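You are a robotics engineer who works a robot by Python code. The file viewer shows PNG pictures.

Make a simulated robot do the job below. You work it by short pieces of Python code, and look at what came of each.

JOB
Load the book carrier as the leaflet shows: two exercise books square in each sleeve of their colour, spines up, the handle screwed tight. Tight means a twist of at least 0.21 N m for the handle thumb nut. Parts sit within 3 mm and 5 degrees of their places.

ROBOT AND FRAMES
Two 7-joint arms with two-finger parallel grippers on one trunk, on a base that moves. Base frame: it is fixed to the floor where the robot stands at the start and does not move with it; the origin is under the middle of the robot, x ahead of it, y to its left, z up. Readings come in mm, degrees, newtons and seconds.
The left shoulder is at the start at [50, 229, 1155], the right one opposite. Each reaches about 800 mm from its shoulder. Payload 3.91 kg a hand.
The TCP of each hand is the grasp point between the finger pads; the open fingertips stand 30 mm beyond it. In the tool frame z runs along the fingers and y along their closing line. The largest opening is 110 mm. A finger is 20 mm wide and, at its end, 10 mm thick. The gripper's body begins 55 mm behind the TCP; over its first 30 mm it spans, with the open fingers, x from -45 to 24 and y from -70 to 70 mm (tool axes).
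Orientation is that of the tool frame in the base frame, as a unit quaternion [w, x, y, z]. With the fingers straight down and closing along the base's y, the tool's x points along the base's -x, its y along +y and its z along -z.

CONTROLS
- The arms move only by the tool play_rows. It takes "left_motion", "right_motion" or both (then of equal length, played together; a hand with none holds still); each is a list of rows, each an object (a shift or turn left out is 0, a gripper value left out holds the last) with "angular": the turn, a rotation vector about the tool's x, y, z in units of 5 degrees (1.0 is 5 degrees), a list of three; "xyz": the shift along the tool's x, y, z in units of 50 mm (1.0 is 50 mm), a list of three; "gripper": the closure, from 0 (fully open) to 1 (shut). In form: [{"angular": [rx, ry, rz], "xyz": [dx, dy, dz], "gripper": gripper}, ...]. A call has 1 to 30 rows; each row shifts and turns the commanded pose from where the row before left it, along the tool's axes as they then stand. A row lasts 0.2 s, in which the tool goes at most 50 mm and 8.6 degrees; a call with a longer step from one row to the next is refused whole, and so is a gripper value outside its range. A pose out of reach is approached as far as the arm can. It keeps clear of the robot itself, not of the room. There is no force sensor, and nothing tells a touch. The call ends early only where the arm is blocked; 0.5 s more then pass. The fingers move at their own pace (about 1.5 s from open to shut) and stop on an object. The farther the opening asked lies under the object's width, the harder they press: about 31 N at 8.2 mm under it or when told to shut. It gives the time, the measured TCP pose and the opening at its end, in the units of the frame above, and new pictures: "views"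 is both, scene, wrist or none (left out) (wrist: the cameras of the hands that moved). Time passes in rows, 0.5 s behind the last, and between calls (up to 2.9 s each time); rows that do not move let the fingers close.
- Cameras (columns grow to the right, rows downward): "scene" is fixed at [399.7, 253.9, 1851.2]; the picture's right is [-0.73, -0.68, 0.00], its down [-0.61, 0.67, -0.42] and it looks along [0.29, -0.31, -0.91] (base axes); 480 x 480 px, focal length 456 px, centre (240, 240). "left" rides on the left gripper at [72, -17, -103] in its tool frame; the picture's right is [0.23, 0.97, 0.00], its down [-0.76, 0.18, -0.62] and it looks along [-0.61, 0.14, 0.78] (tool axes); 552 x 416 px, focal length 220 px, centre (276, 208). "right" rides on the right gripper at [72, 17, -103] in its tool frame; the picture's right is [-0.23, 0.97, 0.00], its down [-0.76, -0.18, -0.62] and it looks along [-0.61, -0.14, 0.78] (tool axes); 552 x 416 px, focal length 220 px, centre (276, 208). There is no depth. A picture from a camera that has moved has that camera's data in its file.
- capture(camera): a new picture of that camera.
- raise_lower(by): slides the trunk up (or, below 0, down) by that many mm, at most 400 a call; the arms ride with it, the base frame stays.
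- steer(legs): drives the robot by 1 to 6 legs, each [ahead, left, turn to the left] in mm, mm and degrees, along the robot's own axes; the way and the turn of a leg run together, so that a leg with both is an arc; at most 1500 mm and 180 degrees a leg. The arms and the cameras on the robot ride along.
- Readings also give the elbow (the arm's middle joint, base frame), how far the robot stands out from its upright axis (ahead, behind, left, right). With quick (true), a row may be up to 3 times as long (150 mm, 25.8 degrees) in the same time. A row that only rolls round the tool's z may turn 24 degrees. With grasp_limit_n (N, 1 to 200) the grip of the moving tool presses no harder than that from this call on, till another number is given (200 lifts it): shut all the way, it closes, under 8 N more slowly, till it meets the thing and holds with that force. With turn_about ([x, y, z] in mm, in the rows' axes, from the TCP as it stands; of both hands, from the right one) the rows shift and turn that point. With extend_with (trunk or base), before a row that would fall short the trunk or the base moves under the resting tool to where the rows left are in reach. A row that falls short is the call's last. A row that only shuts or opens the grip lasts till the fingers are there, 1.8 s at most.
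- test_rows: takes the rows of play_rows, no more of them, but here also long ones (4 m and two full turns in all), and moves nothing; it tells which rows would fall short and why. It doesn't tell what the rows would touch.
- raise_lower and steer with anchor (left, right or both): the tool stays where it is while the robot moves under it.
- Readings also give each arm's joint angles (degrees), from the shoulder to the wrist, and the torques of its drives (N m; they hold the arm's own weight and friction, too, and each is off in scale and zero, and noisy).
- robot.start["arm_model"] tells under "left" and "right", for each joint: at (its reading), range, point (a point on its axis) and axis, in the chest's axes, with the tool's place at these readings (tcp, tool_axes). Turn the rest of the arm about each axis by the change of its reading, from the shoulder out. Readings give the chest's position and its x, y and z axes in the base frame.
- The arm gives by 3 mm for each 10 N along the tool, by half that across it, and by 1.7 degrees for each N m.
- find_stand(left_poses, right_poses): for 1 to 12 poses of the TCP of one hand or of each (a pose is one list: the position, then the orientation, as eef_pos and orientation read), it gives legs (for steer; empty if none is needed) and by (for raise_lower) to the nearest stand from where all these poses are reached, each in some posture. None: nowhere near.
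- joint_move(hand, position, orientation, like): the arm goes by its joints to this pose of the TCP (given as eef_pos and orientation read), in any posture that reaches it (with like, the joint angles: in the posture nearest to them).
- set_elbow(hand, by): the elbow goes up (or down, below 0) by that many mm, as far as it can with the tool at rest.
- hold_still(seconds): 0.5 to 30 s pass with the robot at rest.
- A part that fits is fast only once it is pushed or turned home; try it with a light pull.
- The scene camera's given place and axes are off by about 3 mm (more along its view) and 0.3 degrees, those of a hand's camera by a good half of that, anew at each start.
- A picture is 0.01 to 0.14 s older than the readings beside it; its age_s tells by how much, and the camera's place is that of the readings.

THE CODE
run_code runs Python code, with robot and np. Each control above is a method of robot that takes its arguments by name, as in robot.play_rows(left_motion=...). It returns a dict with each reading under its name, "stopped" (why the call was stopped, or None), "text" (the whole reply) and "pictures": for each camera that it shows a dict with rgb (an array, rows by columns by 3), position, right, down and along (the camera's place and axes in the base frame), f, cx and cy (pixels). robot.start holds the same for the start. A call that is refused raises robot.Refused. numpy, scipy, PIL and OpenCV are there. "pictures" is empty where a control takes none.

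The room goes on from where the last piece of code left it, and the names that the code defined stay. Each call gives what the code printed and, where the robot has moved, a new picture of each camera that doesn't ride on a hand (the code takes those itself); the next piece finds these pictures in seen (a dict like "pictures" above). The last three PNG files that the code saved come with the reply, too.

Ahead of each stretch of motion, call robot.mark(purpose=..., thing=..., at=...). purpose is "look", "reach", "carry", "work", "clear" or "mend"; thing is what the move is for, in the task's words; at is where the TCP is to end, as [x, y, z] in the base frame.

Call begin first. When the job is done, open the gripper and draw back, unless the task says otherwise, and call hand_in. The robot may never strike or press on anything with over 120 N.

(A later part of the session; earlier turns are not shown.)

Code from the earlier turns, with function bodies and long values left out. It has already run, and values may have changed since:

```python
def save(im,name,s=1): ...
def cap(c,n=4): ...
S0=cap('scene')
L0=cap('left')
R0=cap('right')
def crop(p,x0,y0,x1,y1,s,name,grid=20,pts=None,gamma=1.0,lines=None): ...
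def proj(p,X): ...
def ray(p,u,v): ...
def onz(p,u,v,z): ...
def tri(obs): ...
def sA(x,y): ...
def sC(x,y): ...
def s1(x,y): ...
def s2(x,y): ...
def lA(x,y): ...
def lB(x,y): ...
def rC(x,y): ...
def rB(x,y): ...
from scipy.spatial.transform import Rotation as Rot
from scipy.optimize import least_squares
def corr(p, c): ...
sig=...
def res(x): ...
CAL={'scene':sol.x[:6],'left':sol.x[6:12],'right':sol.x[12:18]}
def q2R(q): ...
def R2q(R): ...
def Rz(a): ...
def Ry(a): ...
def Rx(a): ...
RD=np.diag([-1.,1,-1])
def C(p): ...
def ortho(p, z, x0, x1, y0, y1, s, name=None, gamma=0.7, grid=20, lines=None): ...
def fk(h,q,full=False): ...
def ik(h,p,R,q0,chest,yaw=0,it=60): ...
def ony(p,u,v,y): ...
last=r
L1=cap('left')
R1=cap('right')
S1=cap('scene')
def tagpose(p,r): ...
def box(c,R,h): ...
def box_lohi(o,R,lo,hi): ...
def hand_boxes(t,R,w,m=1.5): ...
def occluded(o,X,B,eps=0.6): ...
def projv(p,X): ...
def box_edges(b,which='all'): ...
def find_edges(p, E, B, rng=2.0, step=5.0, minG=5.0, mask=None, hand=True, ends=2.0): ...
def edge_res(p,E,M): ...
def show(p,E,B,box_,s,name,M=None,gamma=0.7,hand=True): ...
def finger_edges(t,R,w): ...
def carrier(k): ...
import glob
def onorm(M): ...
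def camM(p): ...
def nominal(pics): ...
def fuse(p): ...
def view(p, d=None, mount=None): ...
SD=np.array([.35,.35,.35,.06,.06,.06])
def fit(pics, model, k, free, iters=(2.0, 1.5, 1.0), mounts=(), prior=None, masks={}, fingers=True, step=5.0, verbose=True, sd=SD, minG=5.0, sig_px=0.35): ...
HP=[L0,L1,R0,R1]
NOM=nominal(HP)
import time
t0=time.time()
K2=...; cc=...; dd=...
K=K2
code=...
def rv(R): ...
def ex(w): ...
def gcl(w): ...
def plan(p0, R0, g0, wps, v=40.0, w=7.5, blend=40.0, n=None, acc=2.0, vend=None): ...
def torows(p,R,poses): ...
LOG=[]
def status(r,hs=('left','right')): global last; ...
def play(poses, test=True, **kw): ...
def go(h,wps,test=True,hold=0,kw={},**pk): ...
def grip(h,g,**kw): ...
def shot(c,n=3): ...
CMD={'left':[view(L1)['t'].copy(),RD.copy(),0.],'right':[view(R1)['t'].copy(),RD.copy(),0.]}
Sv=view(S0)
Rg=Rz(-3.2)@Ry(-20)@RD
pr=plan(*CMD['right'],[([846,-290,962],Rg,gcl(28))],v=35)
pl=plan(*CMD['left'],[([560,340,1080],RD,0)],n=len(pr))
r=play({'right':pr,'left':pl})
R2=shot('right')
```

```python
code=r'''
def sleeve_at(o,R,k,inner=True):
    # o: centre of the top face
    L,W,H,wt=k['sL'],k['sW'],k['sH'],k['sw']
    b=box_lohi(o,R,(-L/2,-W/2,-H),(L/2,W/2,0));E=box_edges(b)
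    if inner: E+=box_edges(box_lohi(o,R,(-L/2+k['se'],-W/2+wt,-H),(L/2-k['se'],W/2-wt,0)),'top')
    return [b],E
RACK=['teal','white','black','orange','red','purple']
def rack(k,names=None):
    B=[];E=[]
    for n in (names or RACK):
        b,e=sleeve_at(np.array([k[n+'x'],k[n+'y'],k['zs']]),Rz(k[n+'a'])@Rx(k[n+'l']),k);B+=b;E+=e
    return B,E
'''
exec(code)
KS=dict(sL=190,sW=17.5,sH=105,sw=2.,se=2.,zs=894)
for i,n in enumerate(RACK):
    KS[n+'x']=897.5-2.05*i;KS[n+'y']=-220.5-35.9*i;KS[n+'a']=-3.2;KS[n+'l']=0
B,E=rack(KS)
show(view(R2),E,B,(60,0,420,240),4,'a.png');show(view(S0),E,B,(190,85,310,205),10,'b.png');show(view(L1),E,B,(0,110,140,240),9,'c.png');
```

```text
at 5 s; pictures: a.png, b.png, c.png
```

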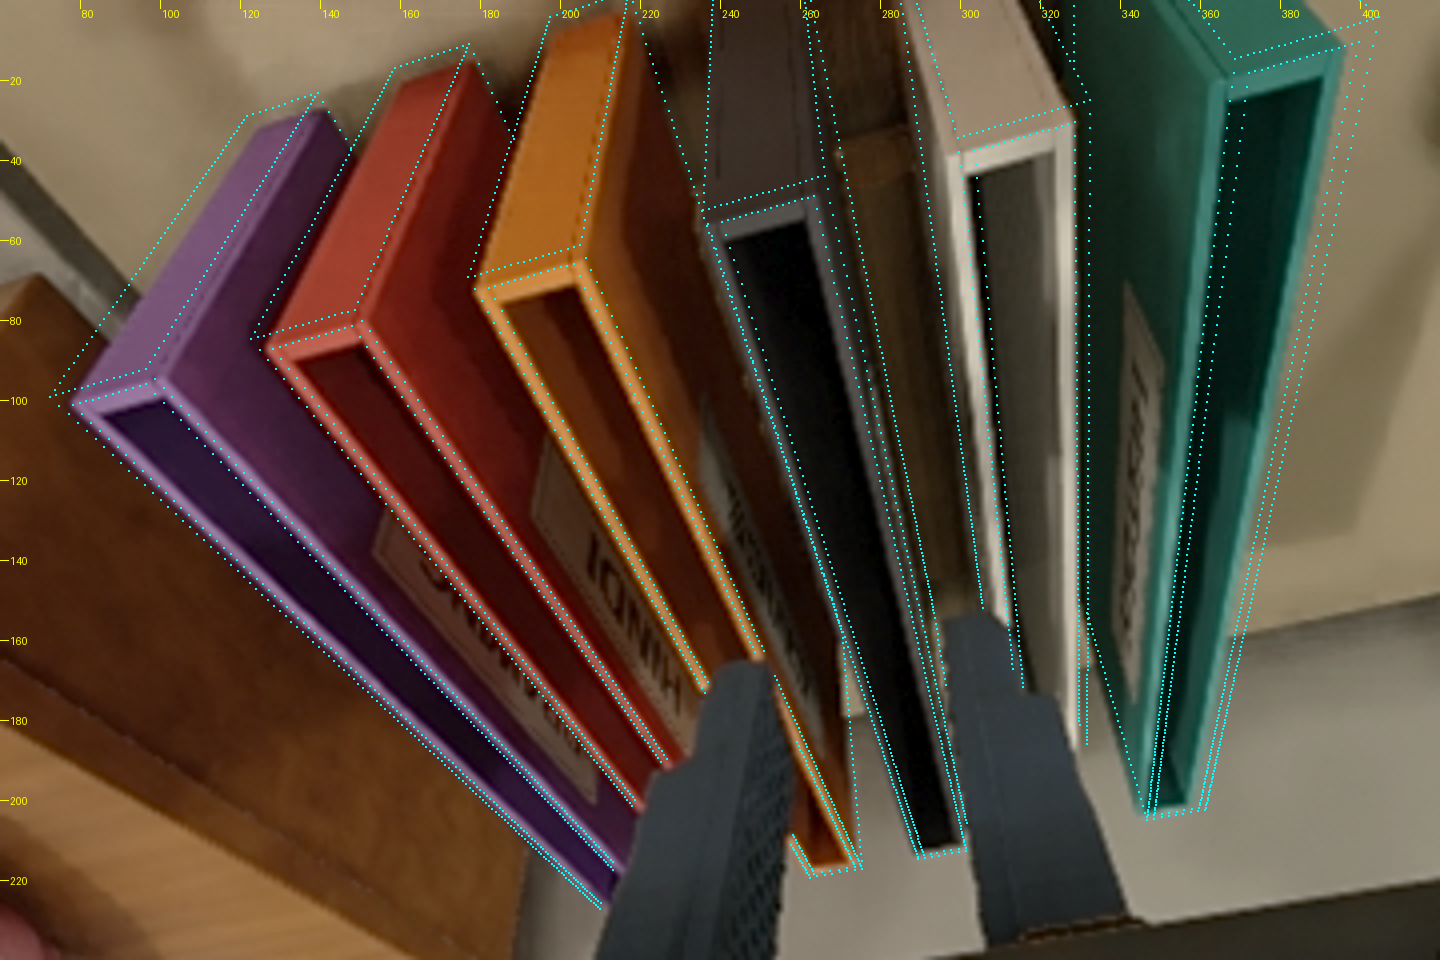

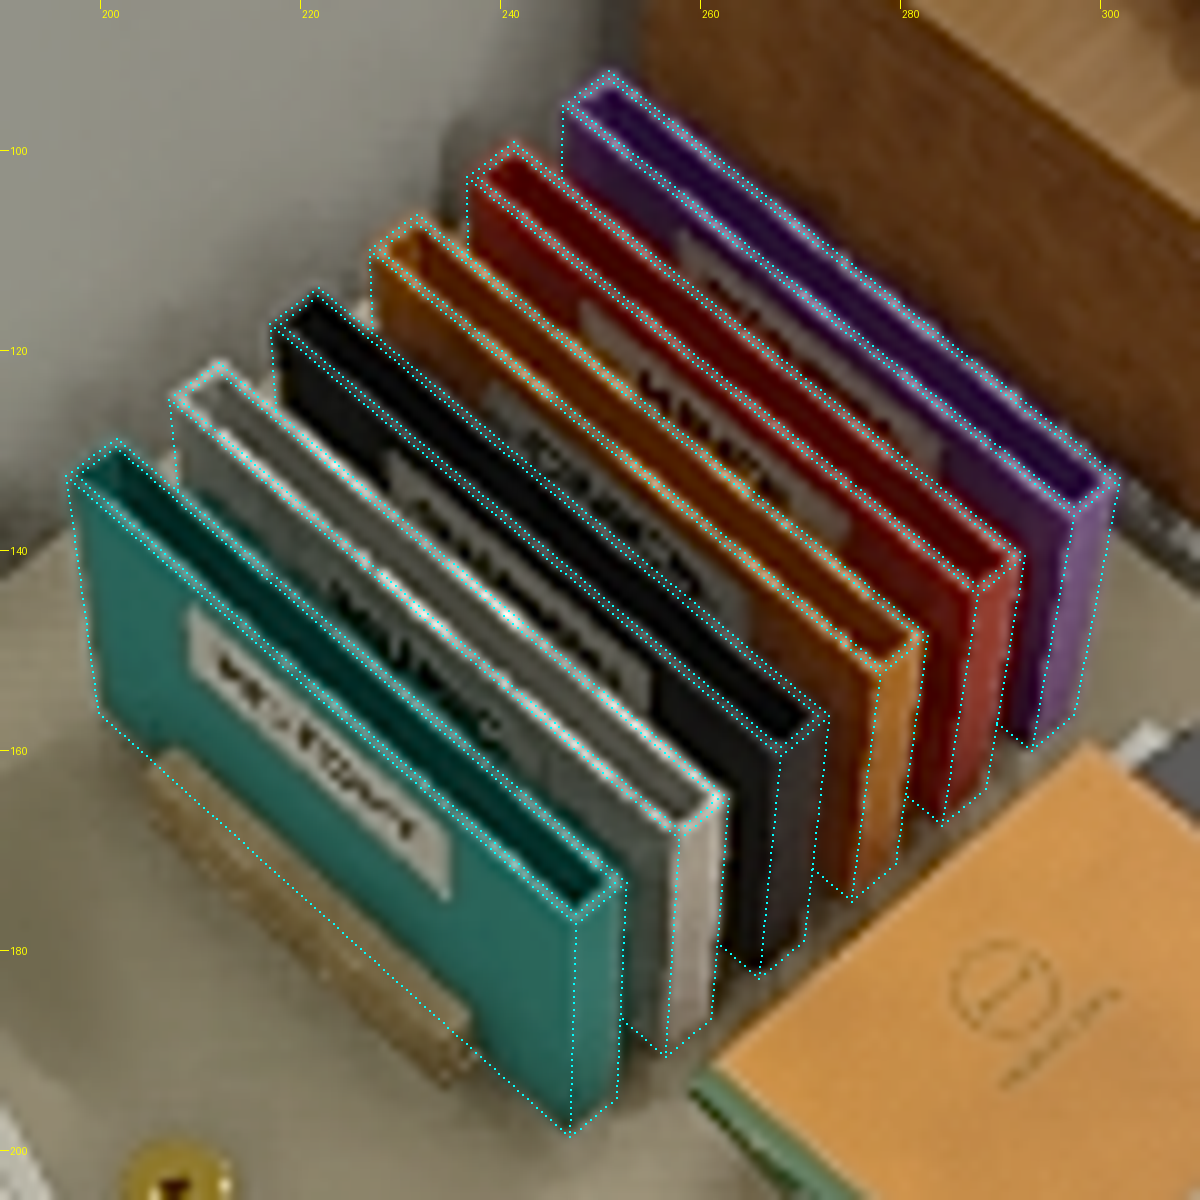

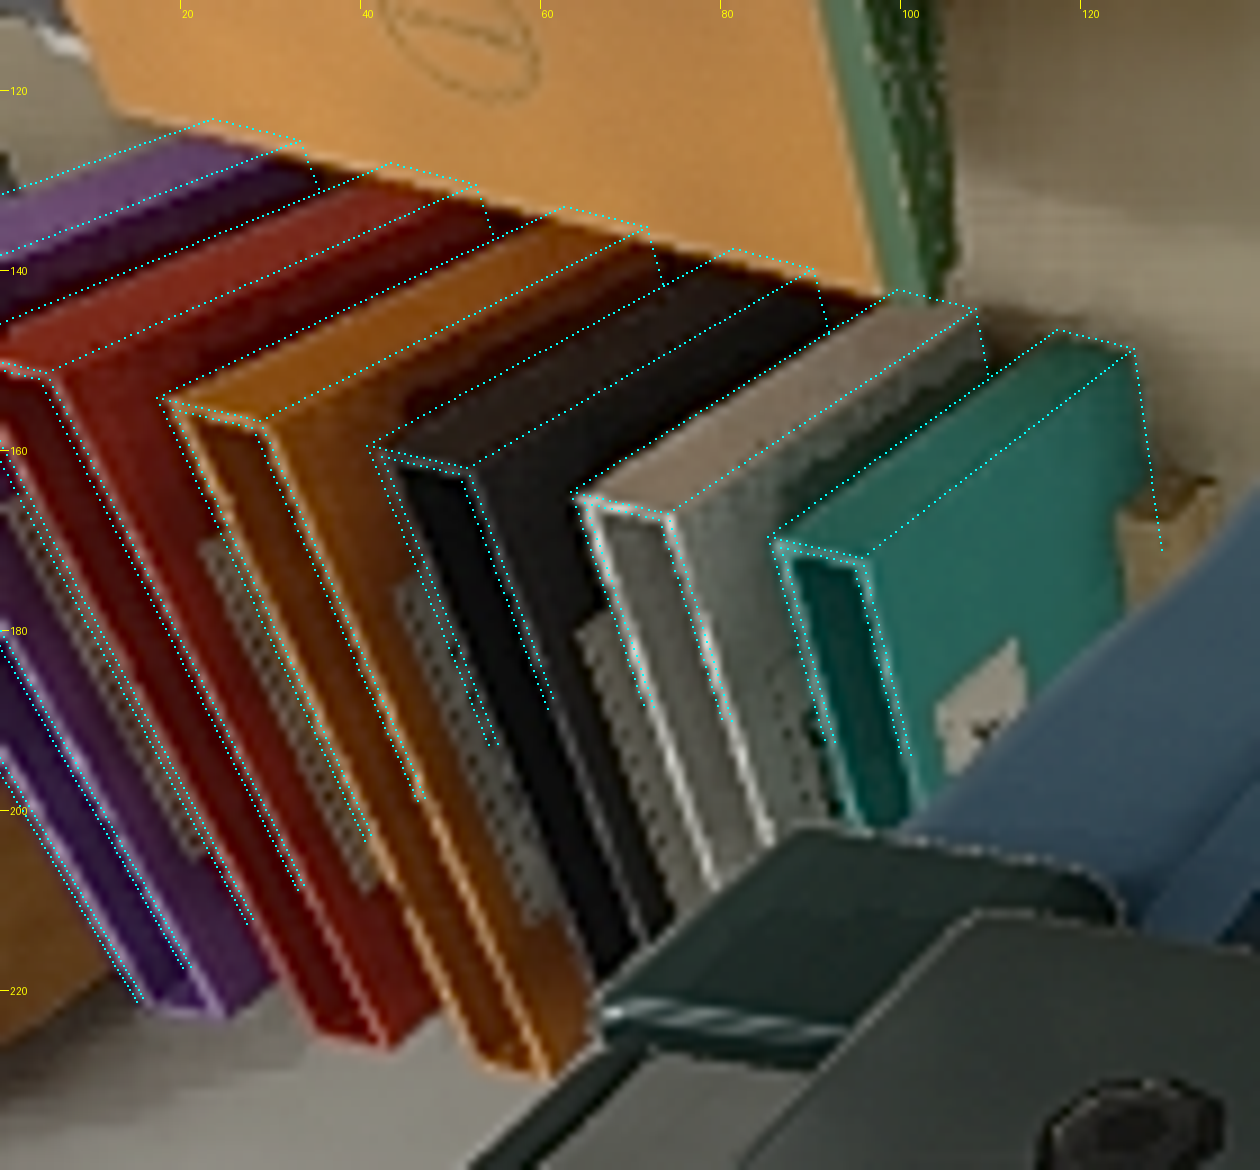

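```python
def ptfit(obs,k,free,prior=5.):
    # obs: list of (view,u,v,func(k)->X)
    def f(x):
        kk=dict(k);kk.update(zip(free,x))
        return np.r_[np.concatenate([(proj(p,fn(kk))-[u,v])/0.5 for p,u,v,fn in obs]),(x-np.array([k[n] for n in free]))/prior]
    s=least_squares(f,[k[n] for n in free],loss='soft_l1');kk=dict(k);kk.update(zip(free,s.x))
    print({n:round(kk[n],2) for n in free},'rms px',np.sqrt(np.mean(s.fun[:2*len(obs)]**2))*.5);return kk
def scn(n,a,b,c): return lambda k:np.array([k[n+'x'],k[n+'y'],k['zs']])+Rz(k[n+'a'])@Rx(k[n+'l'])@np.array([a*k['sL']/2,b*k['sW']/2,-c*k['sH']])
V2=view(R2);obs=[]
for n,a,b,c,x,y in [('purple',-1,-1,0,70,402),('purple',-1,1,0,163,376),('purple',-1,-1,1,258,128),('purple',-1,1,1,323,107),('red',-1,-1,0,264,347),('red',-1,1,0,362,320),('red',-1,-1,1,398,80),('red',-1,1,1,472,61),('orange',-1,-1,0,473,289),('orange',-1,1,0,583,260),('orange',1,1,0,857,865),('black',-1,-1,0,703,225),('black',-1,1,0,820,195),('black',1,-1,0,915,853),('black',1,1,0,963,845),('white',-1,-1,0,945,157),('white',-1,1,0,1074,122),('teal',-1,-1,0,1211,81),('teal',-1,1,0,1345,46),('teal',1,-1,0,1135,815),('teal',1,1,0,1190,806)]:
    obs.append((V2,60+x/4,y/4,scn(n,a,b,c)))
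B,E=rack(KS)
for n in RACK:
    for a,b,c in [(-1,-1,0),(-1,1,0),(1,1,0),(1,-1,0),(-1,1,1)]:
        u,v=proj(Sv,scn(n,a,b*0.95,c)(KS));obs.append((Sv,u,v,scn(n,a,b,c)))
KS2=ptfit(obs,KS,['sL','sW','sH','zs']+[n+s for n in RACK for s in 'xya'])
def rackm(k,v):
    B,E=rack(k)
    if v['cam']=='scene' or v['position'][0]<700:
        E=[e for e in E if min(e[0][2],e[1][2])<k['zs']-20]
    return B,E
KS2['se']=3
L1['mask']=lambda q:(q[0]<105 and q[1]<120+q[0]*0.25+2 and q[1]>100)
KS3,cc,dd,Ms=fit([R2,S0,L1],rackm,KS2,list(KS2),iters=(1.3,1.0),verbose=2,prior={n+'l':(0,0.3) for n in RACK})
B,E=rack(KS3);show(view(R2,dd[0]),E,B,(60,0,420,240),4,'a.png',M=Ms[0]);
```

```text
{'sL': np.float64(189.34), 'sW': np.float64(17.24), 'sH': np.float64(104.71), 'zs': np.float64(890.14), 'tealx': np.float64(900.34), 'tealy': np.float64(-222.99), 'teala': np.float64(-3.51), 'whitex': np.float64(898.33), 'whitey': np.float64(-258.36), 'whitea': np.float64(-3.29), 'blackx': np.float64(896.32), 'blacky': np.float64(-294.22), 'blacka': np.float64(-3.4), 'orangex': np.float64(894.12), 'orangey': np.float64(-330.35), 'orangea': np.float64(-3.27), 'redx': np.float64(891.87), 'redy': np.float64(-366.51), 'reda': np.float64(-3.37), 'purplex': np.float64(889.89), 'purpley': np.float64(-402.2), 'purplea': np.float64(-3.41)} rms px 0.33983935038545954
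sL=188.69(0.51) sW=17.81(0.08) sH=105.33(0.53) sw=2.55(0.06) se=2.61(0.06) zs=890.00(0.46) tealx=899.82(0.41) tealy=-222.85(0.28) teala=-3.33(0.08) teall=-0.16(0.17) whitex=897.65(0.41) whitey=-258.79(0.32) whitea=-3.37(0.12) whitel=0.07(0.14) blackx=895.52(0.41) blacky=-294.82(0.35) blacka=-3.31(0.12) blackl=0.08(0.17) orangex=893.42(0.41) orangey=-330.78(0.39) orangea=-3.36(0.10) orangel=0.05(0.13) redx=891.29(0.41) redy=-366.67(0.48) reda=-3.33(0.14) redl=0.05(0.16) purplex=889.22(0.42) purpley=-402.46(0.56) purplea=-3.27(0.15) purplel=-0.11(0.17)
  right 929 med 0.12;  scene 56 med 0.13;  left 72 med 0.14;
   d [-0.56 -0.37  0.02 -0.02  0.03 -0.03]
   d [-0.01 -0.07 -0.01 -0.01  0.    0.01]
at 5 s; pictures: a.png
```

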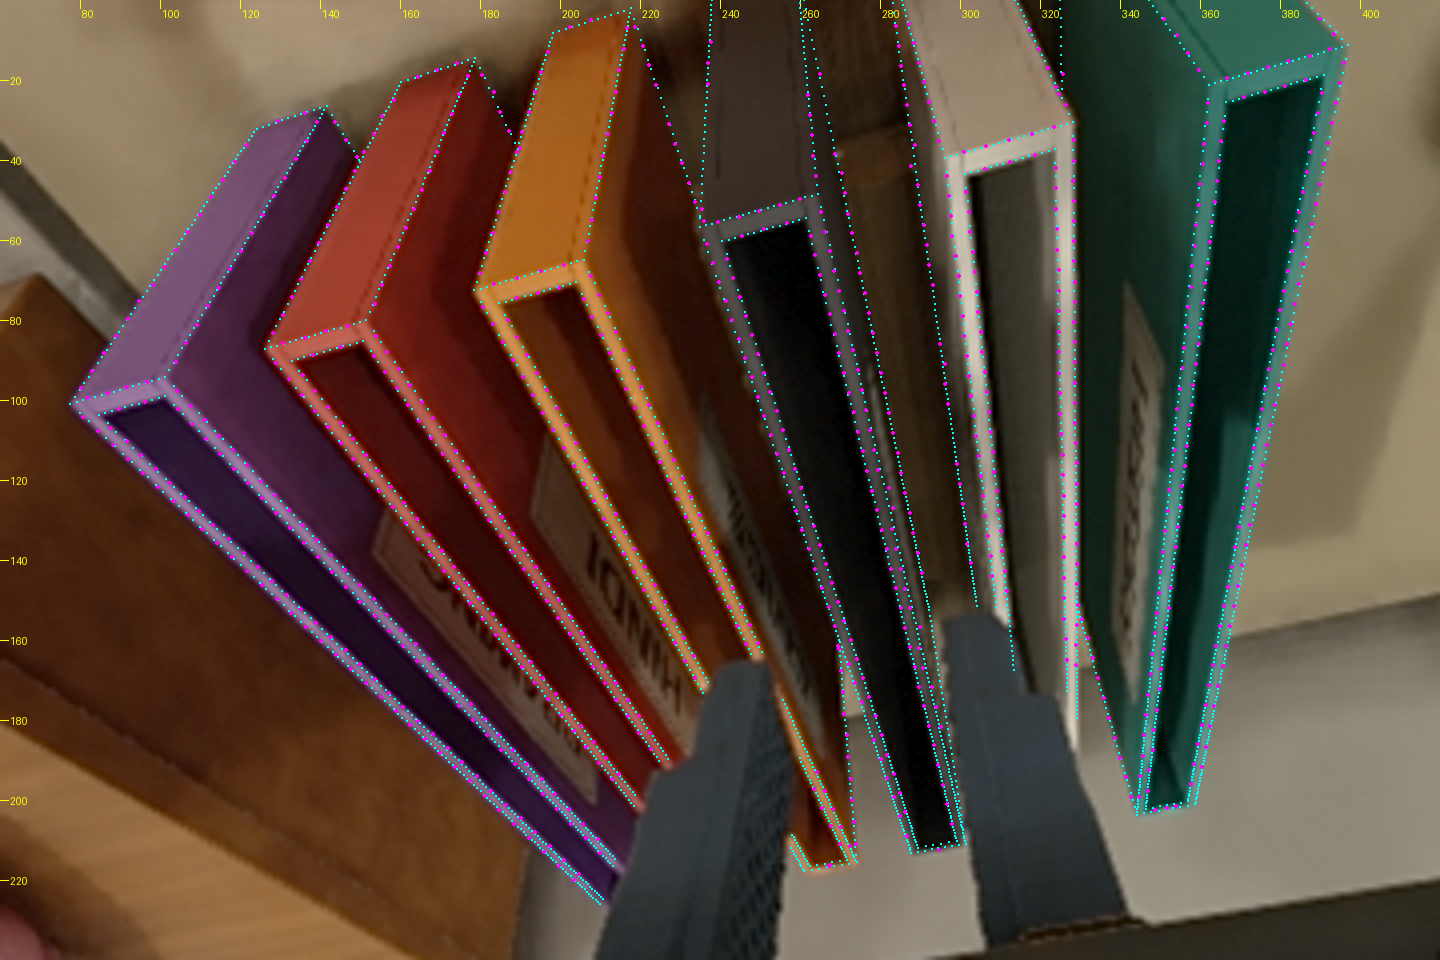

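```python
KS=KS3;R2['d']=dd[0]
code=r'''
def errof(p):
    v=view(p);c=CMD[p['cam']];return v['t']-c[0],v['R']@c[1].T
def comp(p,R,e,f=1.):
    return np.array(p)-f*e[0],ex(-f*rv(e[1]))@R
TILT=Ry(-20)@RD;SG=np.array([-45,0,11.2])
def sleeve_grasp(n):
    R=Rz(KS[n+'a']);return np.array([KS[n+'x'],KS[n+'y'],KS['zs']])+R@SG,R@TILT
def slot(i,k=None):
    # i=1 is the leftmost; floor centre
    k=k or K;R=Rz(k['yaw']);return np.array([k['x'],k['y'],k['zb']])+R@np.array([0,(3.5-i)*k['pitch'],0]),R
'''
exec(code)
e=errof(R2);print(e[0],np.degrees(rv(e[1])))
pg,Rg=sleeve_grasp('black');print(pg)
p,R=comp(pg,Rg,e)
robot.mark(purpose='reach',thing='black sleeve',at=pg.tolist())
go('right',[(p+[0,0,30],R,None),(p,R,None)],v=18,blend=15)
R3=shot('right')
_,_,dd,_=fit([R3],lambda k,v:rack(k),KS,[],iters=(2.5,1.5,1.0),verbose=2,sd=SD*3);R3['d']=dd[0]
v=view(R3);print('TCP minus wanted',v['t']-pg,np.degrees(rv(v['R']@Rg.T)))
B,E=rack(KS);show(v,E,B,(60,0,460,260),3.5,'a.png');
```

```text
[ 0.33 -1.33  0.54] [-0.34  0.16  0.16]
[ 850.6  -292.22  901.2 ]
right t=6.3 pos [ 850.5 -292.8  899. ] err [ 0.23 -1.91 -1.66] rot [-0.27 -0.12 -0.24] w 27.9 q [76, 33, -80, 69, -115, 72, -139] elb [523, -445, 1092] ch 1154.2

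  right 889 med 0.13;
   d [-0.55 -0.68 -0.13 -0.1   0.04  0.12]
TCP minus wanted [-1.   -0.03 -1.14] [-0.03 -0.21 -0.2 ]
at 6 s; pictures: scene, a.png
```

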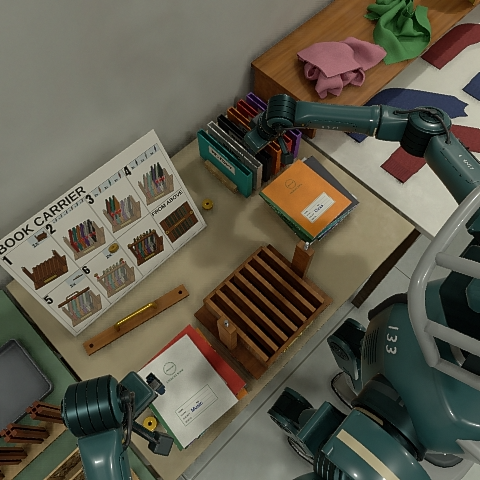

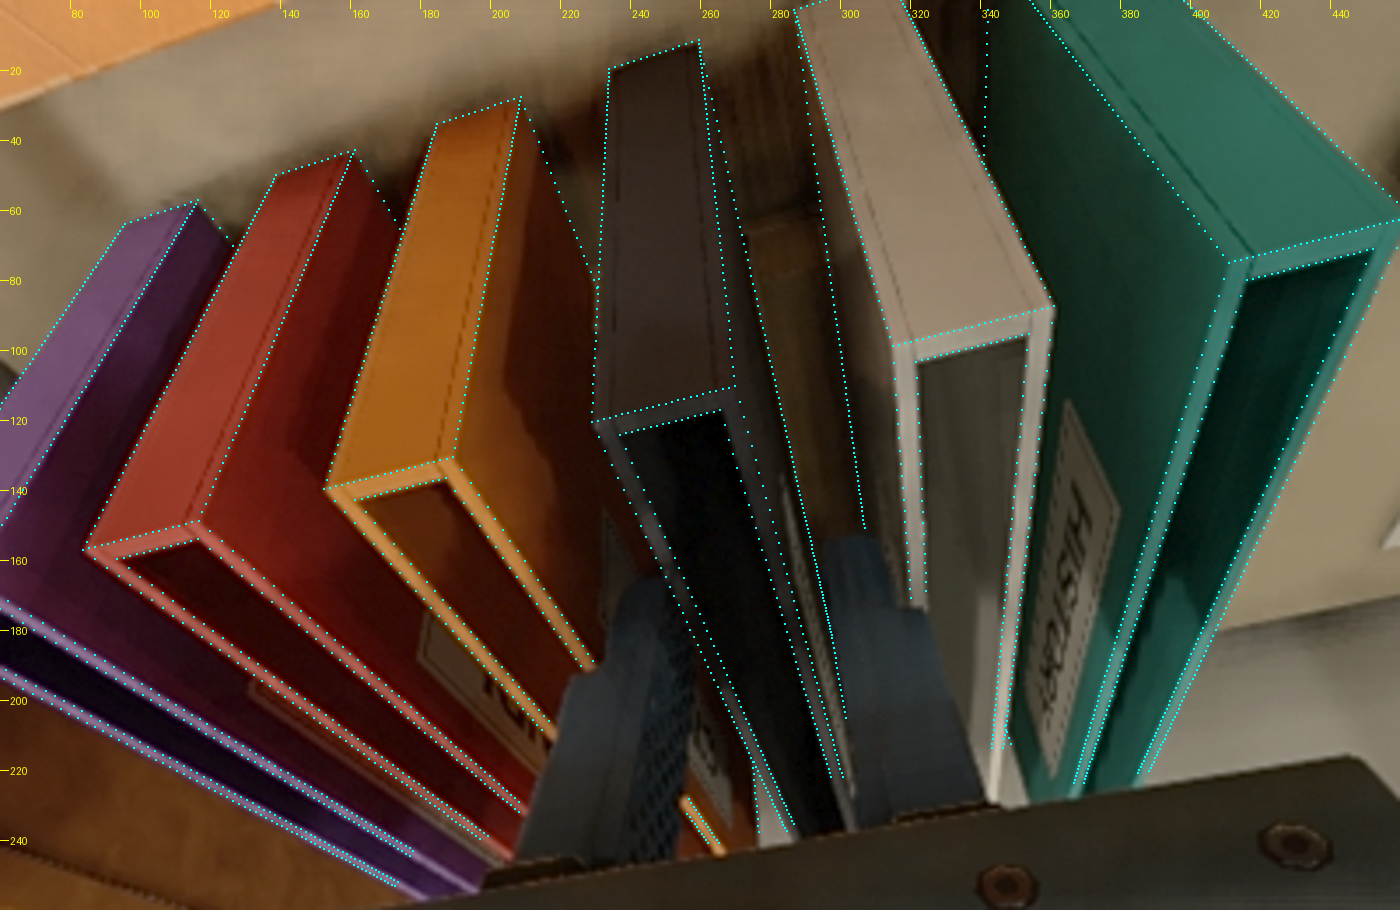

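```python
code=r'''
def sleeve_inhand(v,n):
    o=np.array([KS[n+'x'],KS[n+'y'],KS['zs']]);R=Rz(KS[n+'a'])
    t=v['R'].T@(o-v['t']);Q=v['R'].T@R
    t[1]=0;a=np.degrees(np.arctan2(Q[0,2],Q[0,0]));Q=Ry(a)
    if Q[1,1]<0.9: raise Exception
    return dict(hx=t[0],hy=0.,hz=t[2],ha=0.,hb_=a,hc=0.)
def held(k,v):
    Q=Rx(k['ha'])@Rz(k['hc'])@Ry(k['hb_'])
    return v['t']+v['R']@np.array([k['hx'],k['hy'],k['hz']]),v['R']@Q
def tool_for(k,o,R):
    Q=Rx(k['ha'])@Rz(k['hc'])@Ry(k['hb_']);Rt=R@Q.T
    return o-Rt@np.array([k['hx'],k['hy'],k['hz']]),Rt
'''
exec(code)
IH=sleeve_inhand(v,'black');print(IH,held(IH,v))
o,Rs=slot(6)
ph,Rh=tool_for(IH,np.array([o[0],o[1],K['zd']+7+KS['sH']]),Rs);print(ph)
robot.mark(purpose='carry',thing='black sleeve',at=tool_for(IH,o+[0,0,KS['sH']],Rs)[0].tolist())
grip('right',gcl(8))
c=CMD['right'][0]
go('right',[(c+[0,0,125],None,None,45),([700,ph[1]-5,1015],Rh,None,60),(ph+[0,0,30],Rh,None,25),(ph,Rh,None)],v=38,vend=4)
R4=shot('right');S4=shot('scene')
def m_held(k,v):
    B,E=carrier(k)
    o,R=held(k,v if v['cam']=='right' else HV)
    b,e=sleeve_at(o,R,KS,inner=v['cam']!='scene');return B+b,E+e
HV=view(R4);kk={**K,**IH}
B,E=m_held(kk,HV);show(HV,E,B,(60,0,500,260),3.3,'a.png');show(view(S4),E,B,(200,200,360,370),8,'b.png');
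```

```text
{'hx': np.float64(-39.6886230768036), 'hy': 0.0, 'hz': np.float64(25.33267935632562), 'ha': 0.0, 'hb_': np.float64(-159.78411652463996), 'hc': 0.0} (array([ 895.51, -295.08,  890.  ]), array([[ 1.  ,  0.06,  0.  ],
       [-0.06,  1.  ,  0.  ],
       [-0.  , -0.  ,  1.  ]]))
[520.05 -87.09 971.6 ]
right t=7.1 pos [ 850.8 -292.9  899.2] err [ 0.53 -2.01 -1.46] rot [ 0.19  0.2  -0.16] w 16.9 q [76, 33, -79, 69, -114, 72, -140] elb [529, -441, 1094] ch 1154.2
right t=11.0 pos [521.1 -87.8 972.2] err [ 1.05 -0.71  0.6 ] rot [ 0.31  0.29 -0.22] w 16.9 q [92, 18, -92, 133, -108, 97, -63] elb [568, -363, 1159] ch 1153.3
at 11 s; pictures: scene, a.png, b.png
```

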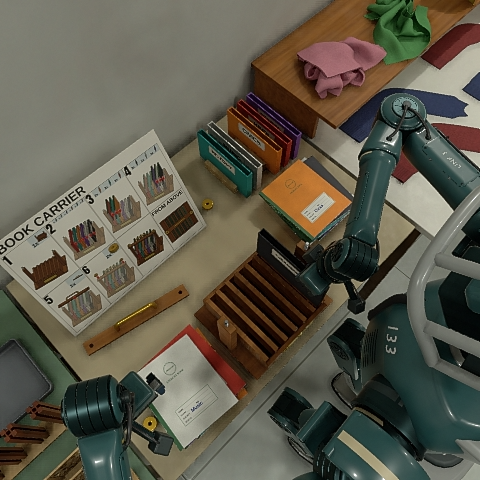

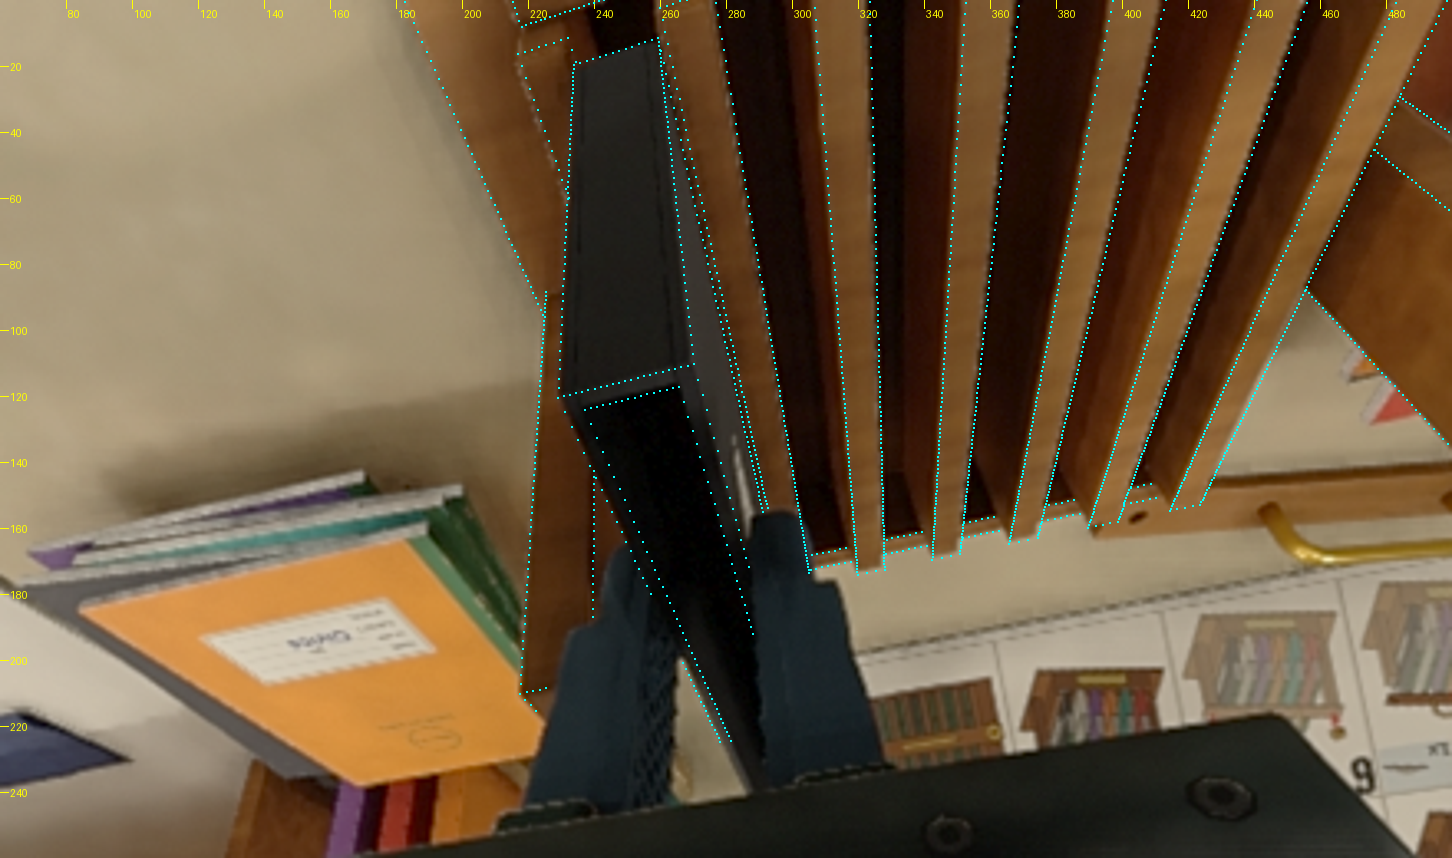

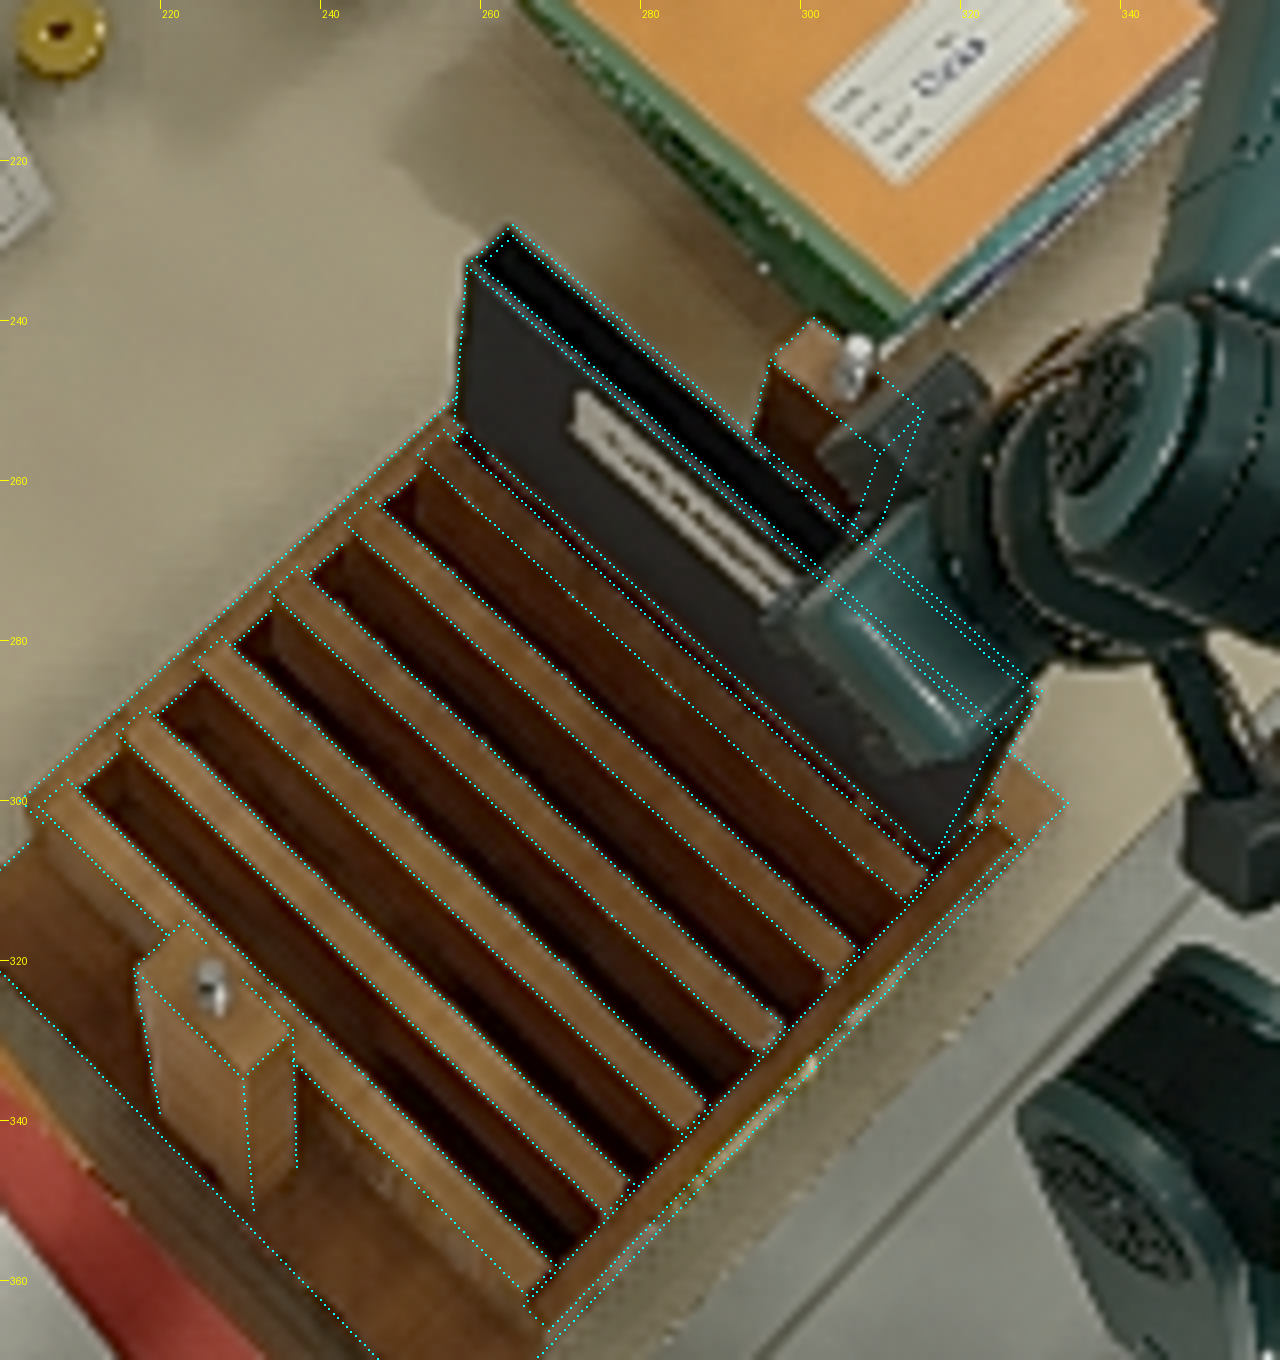

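```python
code=r'''
def measure_sleeve(p,IH,i,placed=(),name='a.png'):
    def m(k,v):
        B,E=carrier(k)
        for j in placed:
            o,R=slot(j,k);B+=sleeve_at(o+[0,0,KS['sH']],R,dict(KS,sW=KS['sW']+1.5))[0]
        b,e=sleeve_at(*held(k,v),KS);return B+b,E+e
    pr={'hy':(0,.3),'ha':(0,.2),'hc':(0,.2),'hx':(IH['hx'],1.5),'hz':(IH['hz'],1.5),'hb_':(IH['hb_'],1.)}
    kk,_,dd,Ms=fit([p],m,{**K,**IH},list(IH),iters=(2.5,1.5,1.0),verbose=2,sd=SD*2.5,prior=pr,minG=3.)
    p['d']=dd[0];v=view(p);IH2={n:kk[n] for n in IH}
    o,R=held(IH2,v);so,sR=slot(i)
    for a in(-1,1):print('  bottom end',a,sR.T@(o+R@np.array([a*KS['sL']/2,0,-KS['sH']])-so)-[a*KS['sL']/2,0,0],end='')
    print('  top',sR.T@(o-so),'rot',np.degrees(rv(sR.T@R)))
    if name:
        B,E=m(kk,v);show(v,E,B,(100,0,460,260),3.5,name)
    return IH2
'''
exec(code)
IH=measure_sleeve(R4,IH,6);e=errof(R4);print(e[0],np.degrees(rv(e[1])))
```

```text
hx=-39.56(0.15) hy=-0.14(0.20) hz=26.25(0.80) ha=-0.06(0.14) hb_=-159.97(0.16) hc=-0.00(0.11)
  right 635 med 0.21;
   d [-0.42  0.24  0.9   0.08  0.06 -0.09]
  bottom end -1 [-0.06 -0.01 64.22]  bottom end 1 [-0.06 -0.61 63.84]  top [  0.15  -1.01 169.36] rot [ 0.38  0.11 -0.18]
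[-0.03 -0.78  1.93] [ 0.34  0.29 -0.2 ]
at 11 s; pictures: a.png
```

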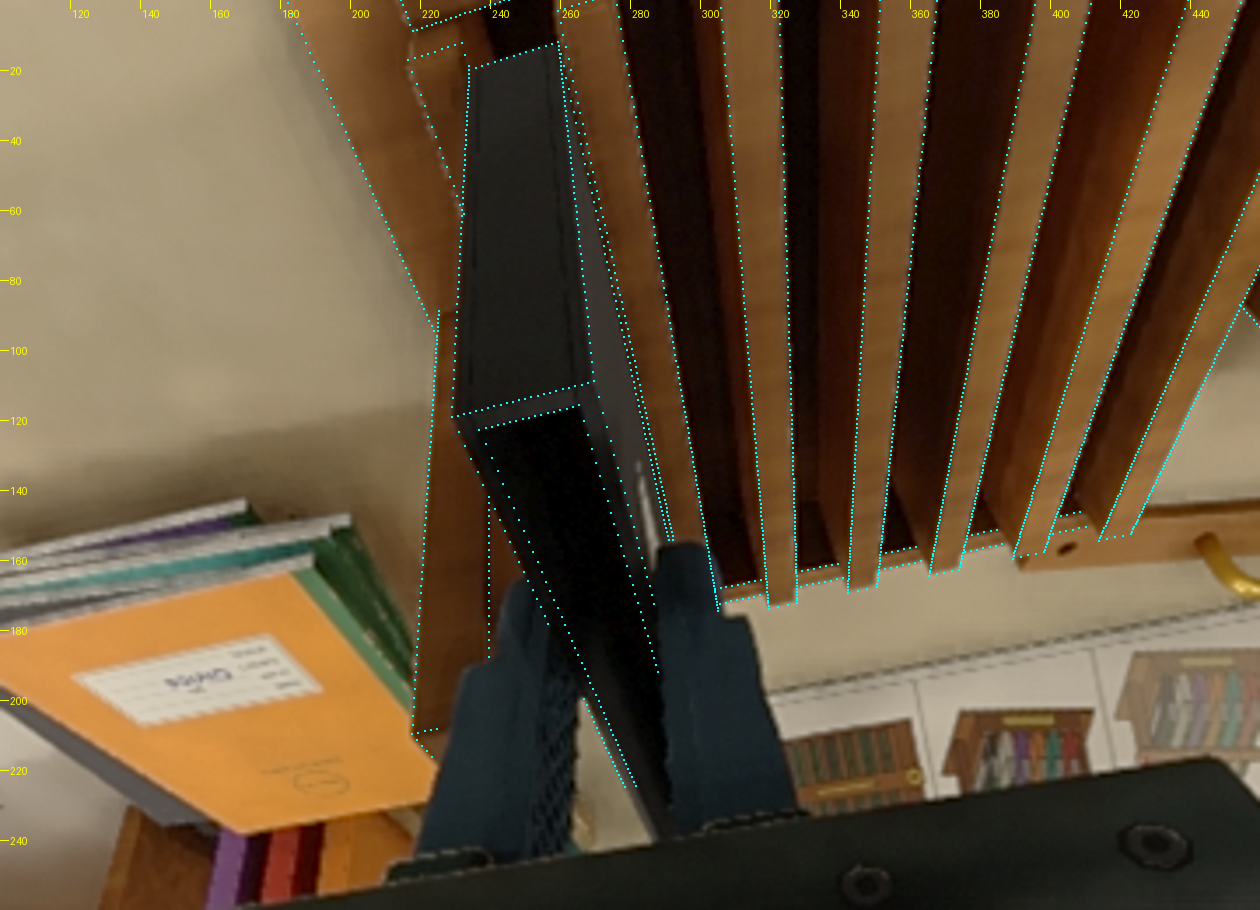

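```python
so,sR=slot(6)
pf,Rf=tool_for(IH,so+[0,0,KS['sH']],sR)
pc,Rc=comp(pf,Rf,e,0.8)
print(pc,CMD['right'][0])
go('right',[(pc+[0,0,59],Rc,None),(pc+[0,0,41],Rc,None)],v=7,blend=3)
R5=shot('right');IH5=measure_sleeve(R5,IH,6,name=None)
e5=errof(R5);print(e5[0],np.degrees(rv(e5[1])))
if abs(IH5['hb_']-IH['hb_'])<0.7 and e5[0][2]<3.5:
    go('right',[(pc+[0,0,1],Rc,None)],v=11,vend=4)
    R6=shot('right');IH6=measure_sleeve(R6,IH,6);e6=errof(R6);print(e6[0],np.degrees(rv(e6[1])))
print(LOG[-2][5]['right_joint torques'],LOG[-1][5]['right_joint torques'])
```

```text
[519.91 -86.3  907.86] [520.05 -87.09 971.6 ]
right t=12.5 pos [520.5 -87.5 948.8] err [ 0.59 -1.2  -0.06] rot [ 0.13 -0.02 -0.21] w 16.9 q [89, 17, -95, 133, -112, 96, -62] elb [565, -363, 1146] ch 1153.3
hx=-39.62(0.26) hy=-0.11(0.21) hz=26.43(0.83) ha=-0.06(0.14) hb_=-160.00(0.31) hc=-0.04(0.12)
  right 655 med 0.23;
   d [-0.22  0.09  1.16  0.08  0.13 -0.19]
  bottom end -1 [ 0.36 -0.41 40.32]  bottom end 1 [ 0.36 -0.78 40.8 ]  top [  0.09  -0.58 145.88] rot [-0.01 -0.15 -0.11]
[-0.09 -1.1   1.15] [ 0.27  0.11 -0.31]
right t=14.2 pos [519.4 -87.1 910.2] err [-0.51 -0.8   1.34] rot [ 0.13 -0.02 -0.21] w 16.9 q [85, 17, -101, 132, -120, 93, -62] elb [565, -364, 1125] ch 1153.3
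hx=-39.59(0.51) hy=-0.05(0.22) hz=26.53(0.90) ha=-0.06(0.19) hb_=-159.91(0.57) hc=-0.06(0.15)
  right 640 med 0.28;
   d [-0.67  0.13  0.08  0.02  0.1  -0.26]
  bottom end -1 [-0.02 -0.12  0.46]  bottom end 1 [-0.02 -0.85  0.79]  top [ -0.2   -0.31 105.95] rot [-0.1  -0.1  -0.22]
[-0.38 -0.76  1.29] [ 0.19  0.07 -0.43]
[10.52, 0.09, 5.0, 0.64, -0.38, 0.34, 0.05] [10.41, 0.85, 4.93, 1.3, -0.44, 0.32, -0.01]
at 14 s; pictures: scene, a.png
```

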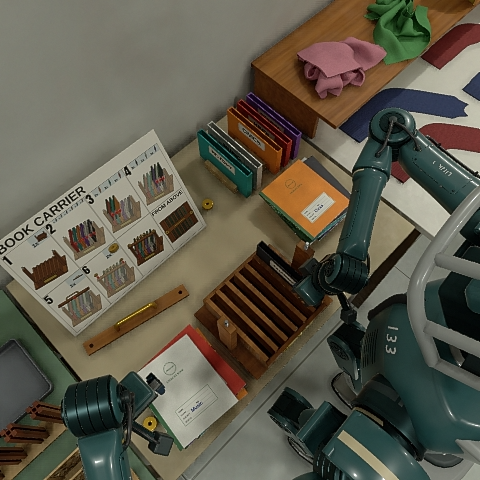

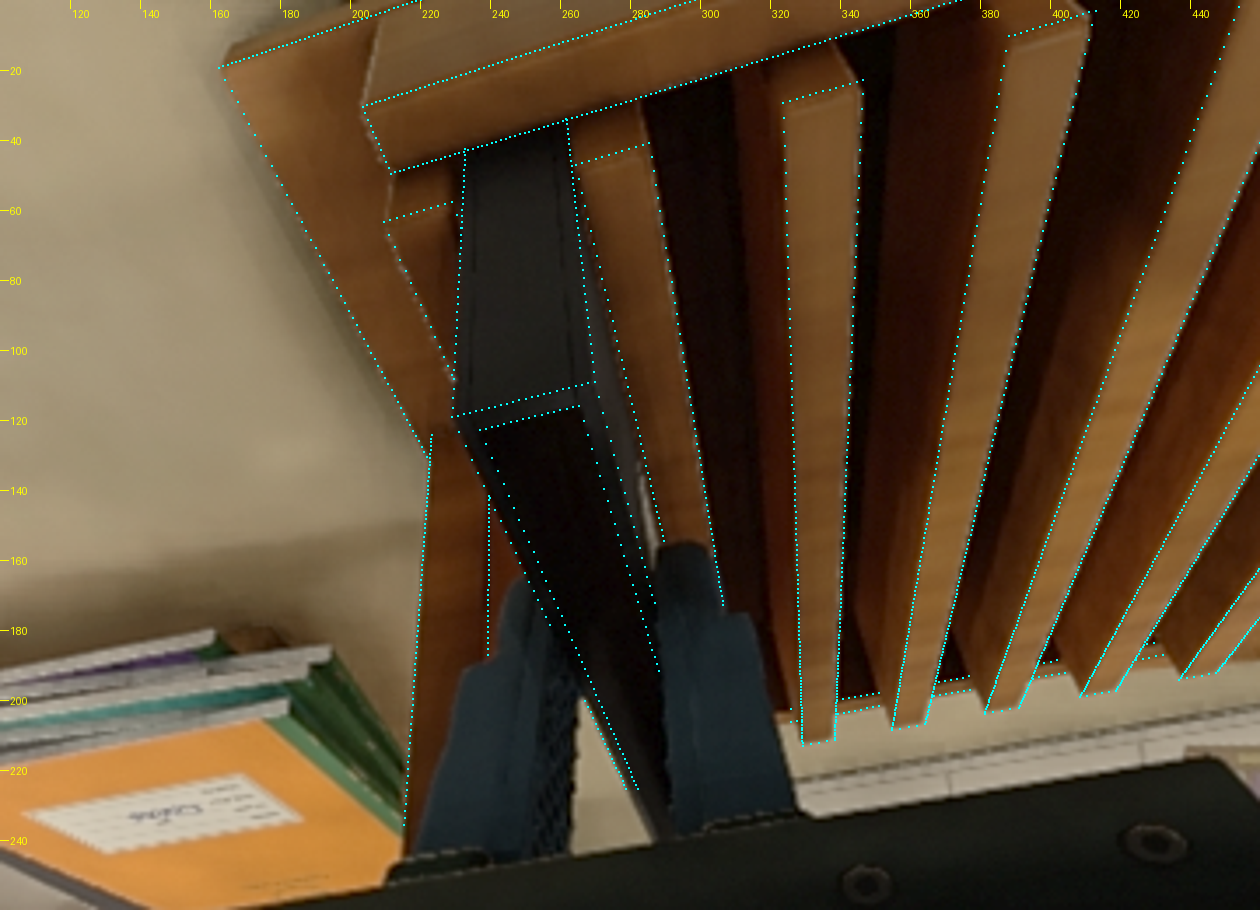

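```python
robot.mark(purpose='work',thing='black sleeve',at=pf.tolist())
go('right',[(pc+[0,0,-2],Rc,None)],n=2)
R7=shot('right');IH7=measure_sleeve(R7,IH,6,name=None);e7=errof(R7);print(e7[0],np.degrees(rv(e7[1])))
print(LOG[-2][5]['right_joint torques'],LOG[-1][5]['right_joint torques'])
print(LOG[-2][5]['right_joint angles'],LOG[-1][5]['right_joint angles'])
```

```text
right t=14.8 pos [519.7 -87.  910.1] err [-0.21 -0.7   4.24] rot [ 0.14  0.09 -0.21] w 16.9 q [85, 17, -101, 132, -120, 93, -62] elb [565, -364, 1125] ch 1153.4
hx=-39.56(0.51) hy=-0.05(0.22) hz=26.48(0.90) ha=-0.06(0.18) hb_=-159.91(0.57) hc=-0.05(0.15)
  right 635 med 0.27;
   d [-0.65  0.08  0.15  0.03  0.07 -0.24]
  bottom end -1 [ 0.1  -0.01  0.49]  bottom end 1 [ 0.1  -0.64  0.66]  top [  0.01  -0.19 105.9 ] rot [-0.07 -0.05 -0.19]
[-0.11 -0.69  4.24] [ 0.2   0.12 -0.4 ]
[10.41, 0.85, 4.93, 1.3, -0.44, 0.32, -0.01] [8.5, 0.86, 3.63, 0.87, 0.04, -0.03, 0.01]
[85.4, 17.0, -101.3, 131.6, -119.6, 93.2, -61.6] [85.3, 17.0, -101.3, 131.5, -119.6, 93.2, -61.7]
at 15 s; pictures: scene
```

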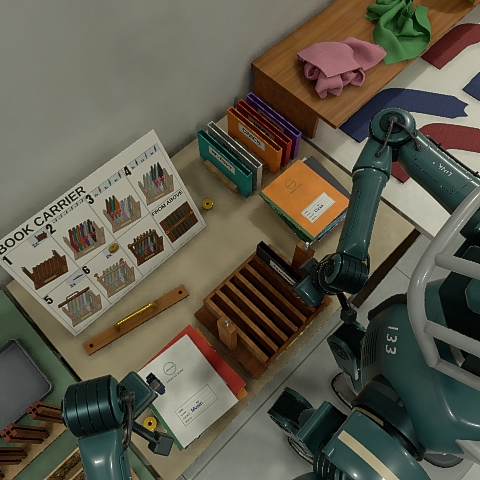

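```python
code=r'''
ER=(np.array([-0.5,-1.3,-0.4]),ex(np.radians([-0.3,0.0,0.0])))
EC=(np.array([0.,-0.8,1.5]),ex(np.radians([0.3,0.2,-0.25])))
left_in_rack=[n for n in RACK if n!='black'];placed=[6]
def fetch_sleeve(n,i,relw=21.):
    global IH,ER,PH
    c=CMD['right'][0].copy()
    robot.mark(purpose='clear',thing='sleeve just set',at=(c+[0,0,60]).tolist())
    grip('right',gcl(relw))
    pg,Rg=sleeve_grasp(n);p,R=comp(pg,Rg,ER)
    robot.mark(purpose='reach',thing=n+' sleeve',at=pg.tolist())
    go('right',[(c+[0,0,30],None,None,0),(c+[5,0,85],None,None,40),([700,min(c[1],-20)-25,1000],R,gcl(27),70),(p+[0,0,75],R,None,35),(p,R,None)],v=38,vend=5)
    P=shot('right')
    _,_,dd,_=fit([P],lambda k,v:rack(k,left_in_rack),KS,[],iters=(3,2,1.0),verbose=1,sd=SD*3);P['d']=dd[0]
    v=view(P);dv=v['t']-pg;dr=np.degrees(rv(v['R']@Rg.T));print('TCP minus wanted',dv,dr,'d',dd[0])
    ER=errof(P)
    if abs(dv[1])>1.5 or np.abs(dv).max()>3: 
        B,E=rack(KS,left_in_rack);show(v,E,B,(60,0,460,260),3.5,'a.png');raise RuntimeError('check')
    IH=sleeve_inhand(v,n);IH['hz']+=0.6;left_in_rack.remove(n)
    o,Rs=slot(i)
    ph,Rh=comp(*tool_for(IH,np.array([o[0],o[1],K['zd']+7+KS['sH']]),Rs),EC)
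    robot.mark(purpose='carry',thing=n+' sleeve',at=tool_for(IH,o+[0,0,KS['sH']],Rs)[0].tolist())
    grip('right',gcl(8))
    c=CMD['right'][0]
    go('right',[(c+[0,0,130],None,None,45),([715,min(ph[1],-40),1040],Rh,None,60),(ph+[0,0,68],Rh,None,25),(ph,Rh,None)],v=38,vend=5)
    PH=shot('right');IH=measure_sleeve(PH,IH,i,placed)
def set_sleeve(n,i):
    global EC
    e=errof(PH);EC=e;so,sR=slot(i)
    pf,Rf=tool_for(IH,so+[0,0,KS['sH']+0.6],sR);pc,Rc=comp(pf,Rf,e,0.9)
    go('right',[(pc+[0,0,59],Rc,None),(pc+[0,0,43],Rc,None)],v=7,blend=3)
    P=shot('right');I5=measure_sleeve(P,IH,i,placed,name=None);e5=errof(P);print(e5[0],np.degrees(rv(e5[1])))
    if not(abs(I5['hb_']-IH['hb_'])<0.8 and e5[0][2]-e[0][2]<2): raise RuntimeError('blocked')
    go('right',[(pc+[0,0,-2],Rc,None)],v=11,vend=4)
    P=shot('right');measure_sleeve(P,IH,i,placed,name='b.png');e6=errof(P);print(e6[0],np.degrees(rv(e6[1])))
    print(LOG[-2][5]['right_joint torques'],LOG[-1][5]['right_joint torques']);placed.append(i)
'''
exec(code)
fetch_sleeve('white',5,relw=24)
```

```text
right t=15.4 pos [520.9 -86.6 906.2] err [ 0.99 -0.3   0.34] rot [ 0.14  0.23 -0.21] w 24.0 q [85, 17, -102, 131, -120, 93, -62] elb [566, -363, 1122] ch 1153.2
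right t=19.3 pos [ 853.4 -255.9  901.6] err [ 0.17 -1.05 -0.  ] rot [-0.1   0.05  0.26] w 26.8 q [83, 29, -92, 68, -108, 68, -135] elb [540, -423, 1118] ch 1153.3

  right 800 med 0.13;
TCP minus wanted [-0.18 -0.52  1.31] [0.07 0.02 0.24] d [-0.77 -0.1  -0.05 -0.09 -0.02 -0.05]
right t=20.1 pos [ 853.3 -256.   901.6] err [ 0.07 -1.15 -0.  ] rot [-0.1   0.05  0.26] w 16.8 q [83, 29, -92, 68, -108, 68, -135] elb [543, -424, 1121] ch 1153.3
right t=24.4 pos [522.4 -57.7 974.6] err [ 0.54 -2.24  1.48] rot [-0.06  0.26 -0.  ] w 16.8 q [94, 11, -93, 128, -106, 96, -62] elb [573, -328, 1172] ch 1153.3
hx=-38.22(0.08) hy=-0.05(0.16) hz=27.11(0.61) ha=-0.26(0.08) hb_=-159.90(0.10) hc=0.18(0.09)
  right 640 med 0.24;
   d [-0.64  0.64  0.49 -0.12 -0.18 -0.04]
  bottom end -1 [ 0.1  -1.1  64.07]  bottom end 1 [ 0.1  -0.39 64.39]  top [ -0.08  -0.48 169.56] rot [-0.14 -0.1   0.22]
at 24 s; pictures: scene, a.png
```

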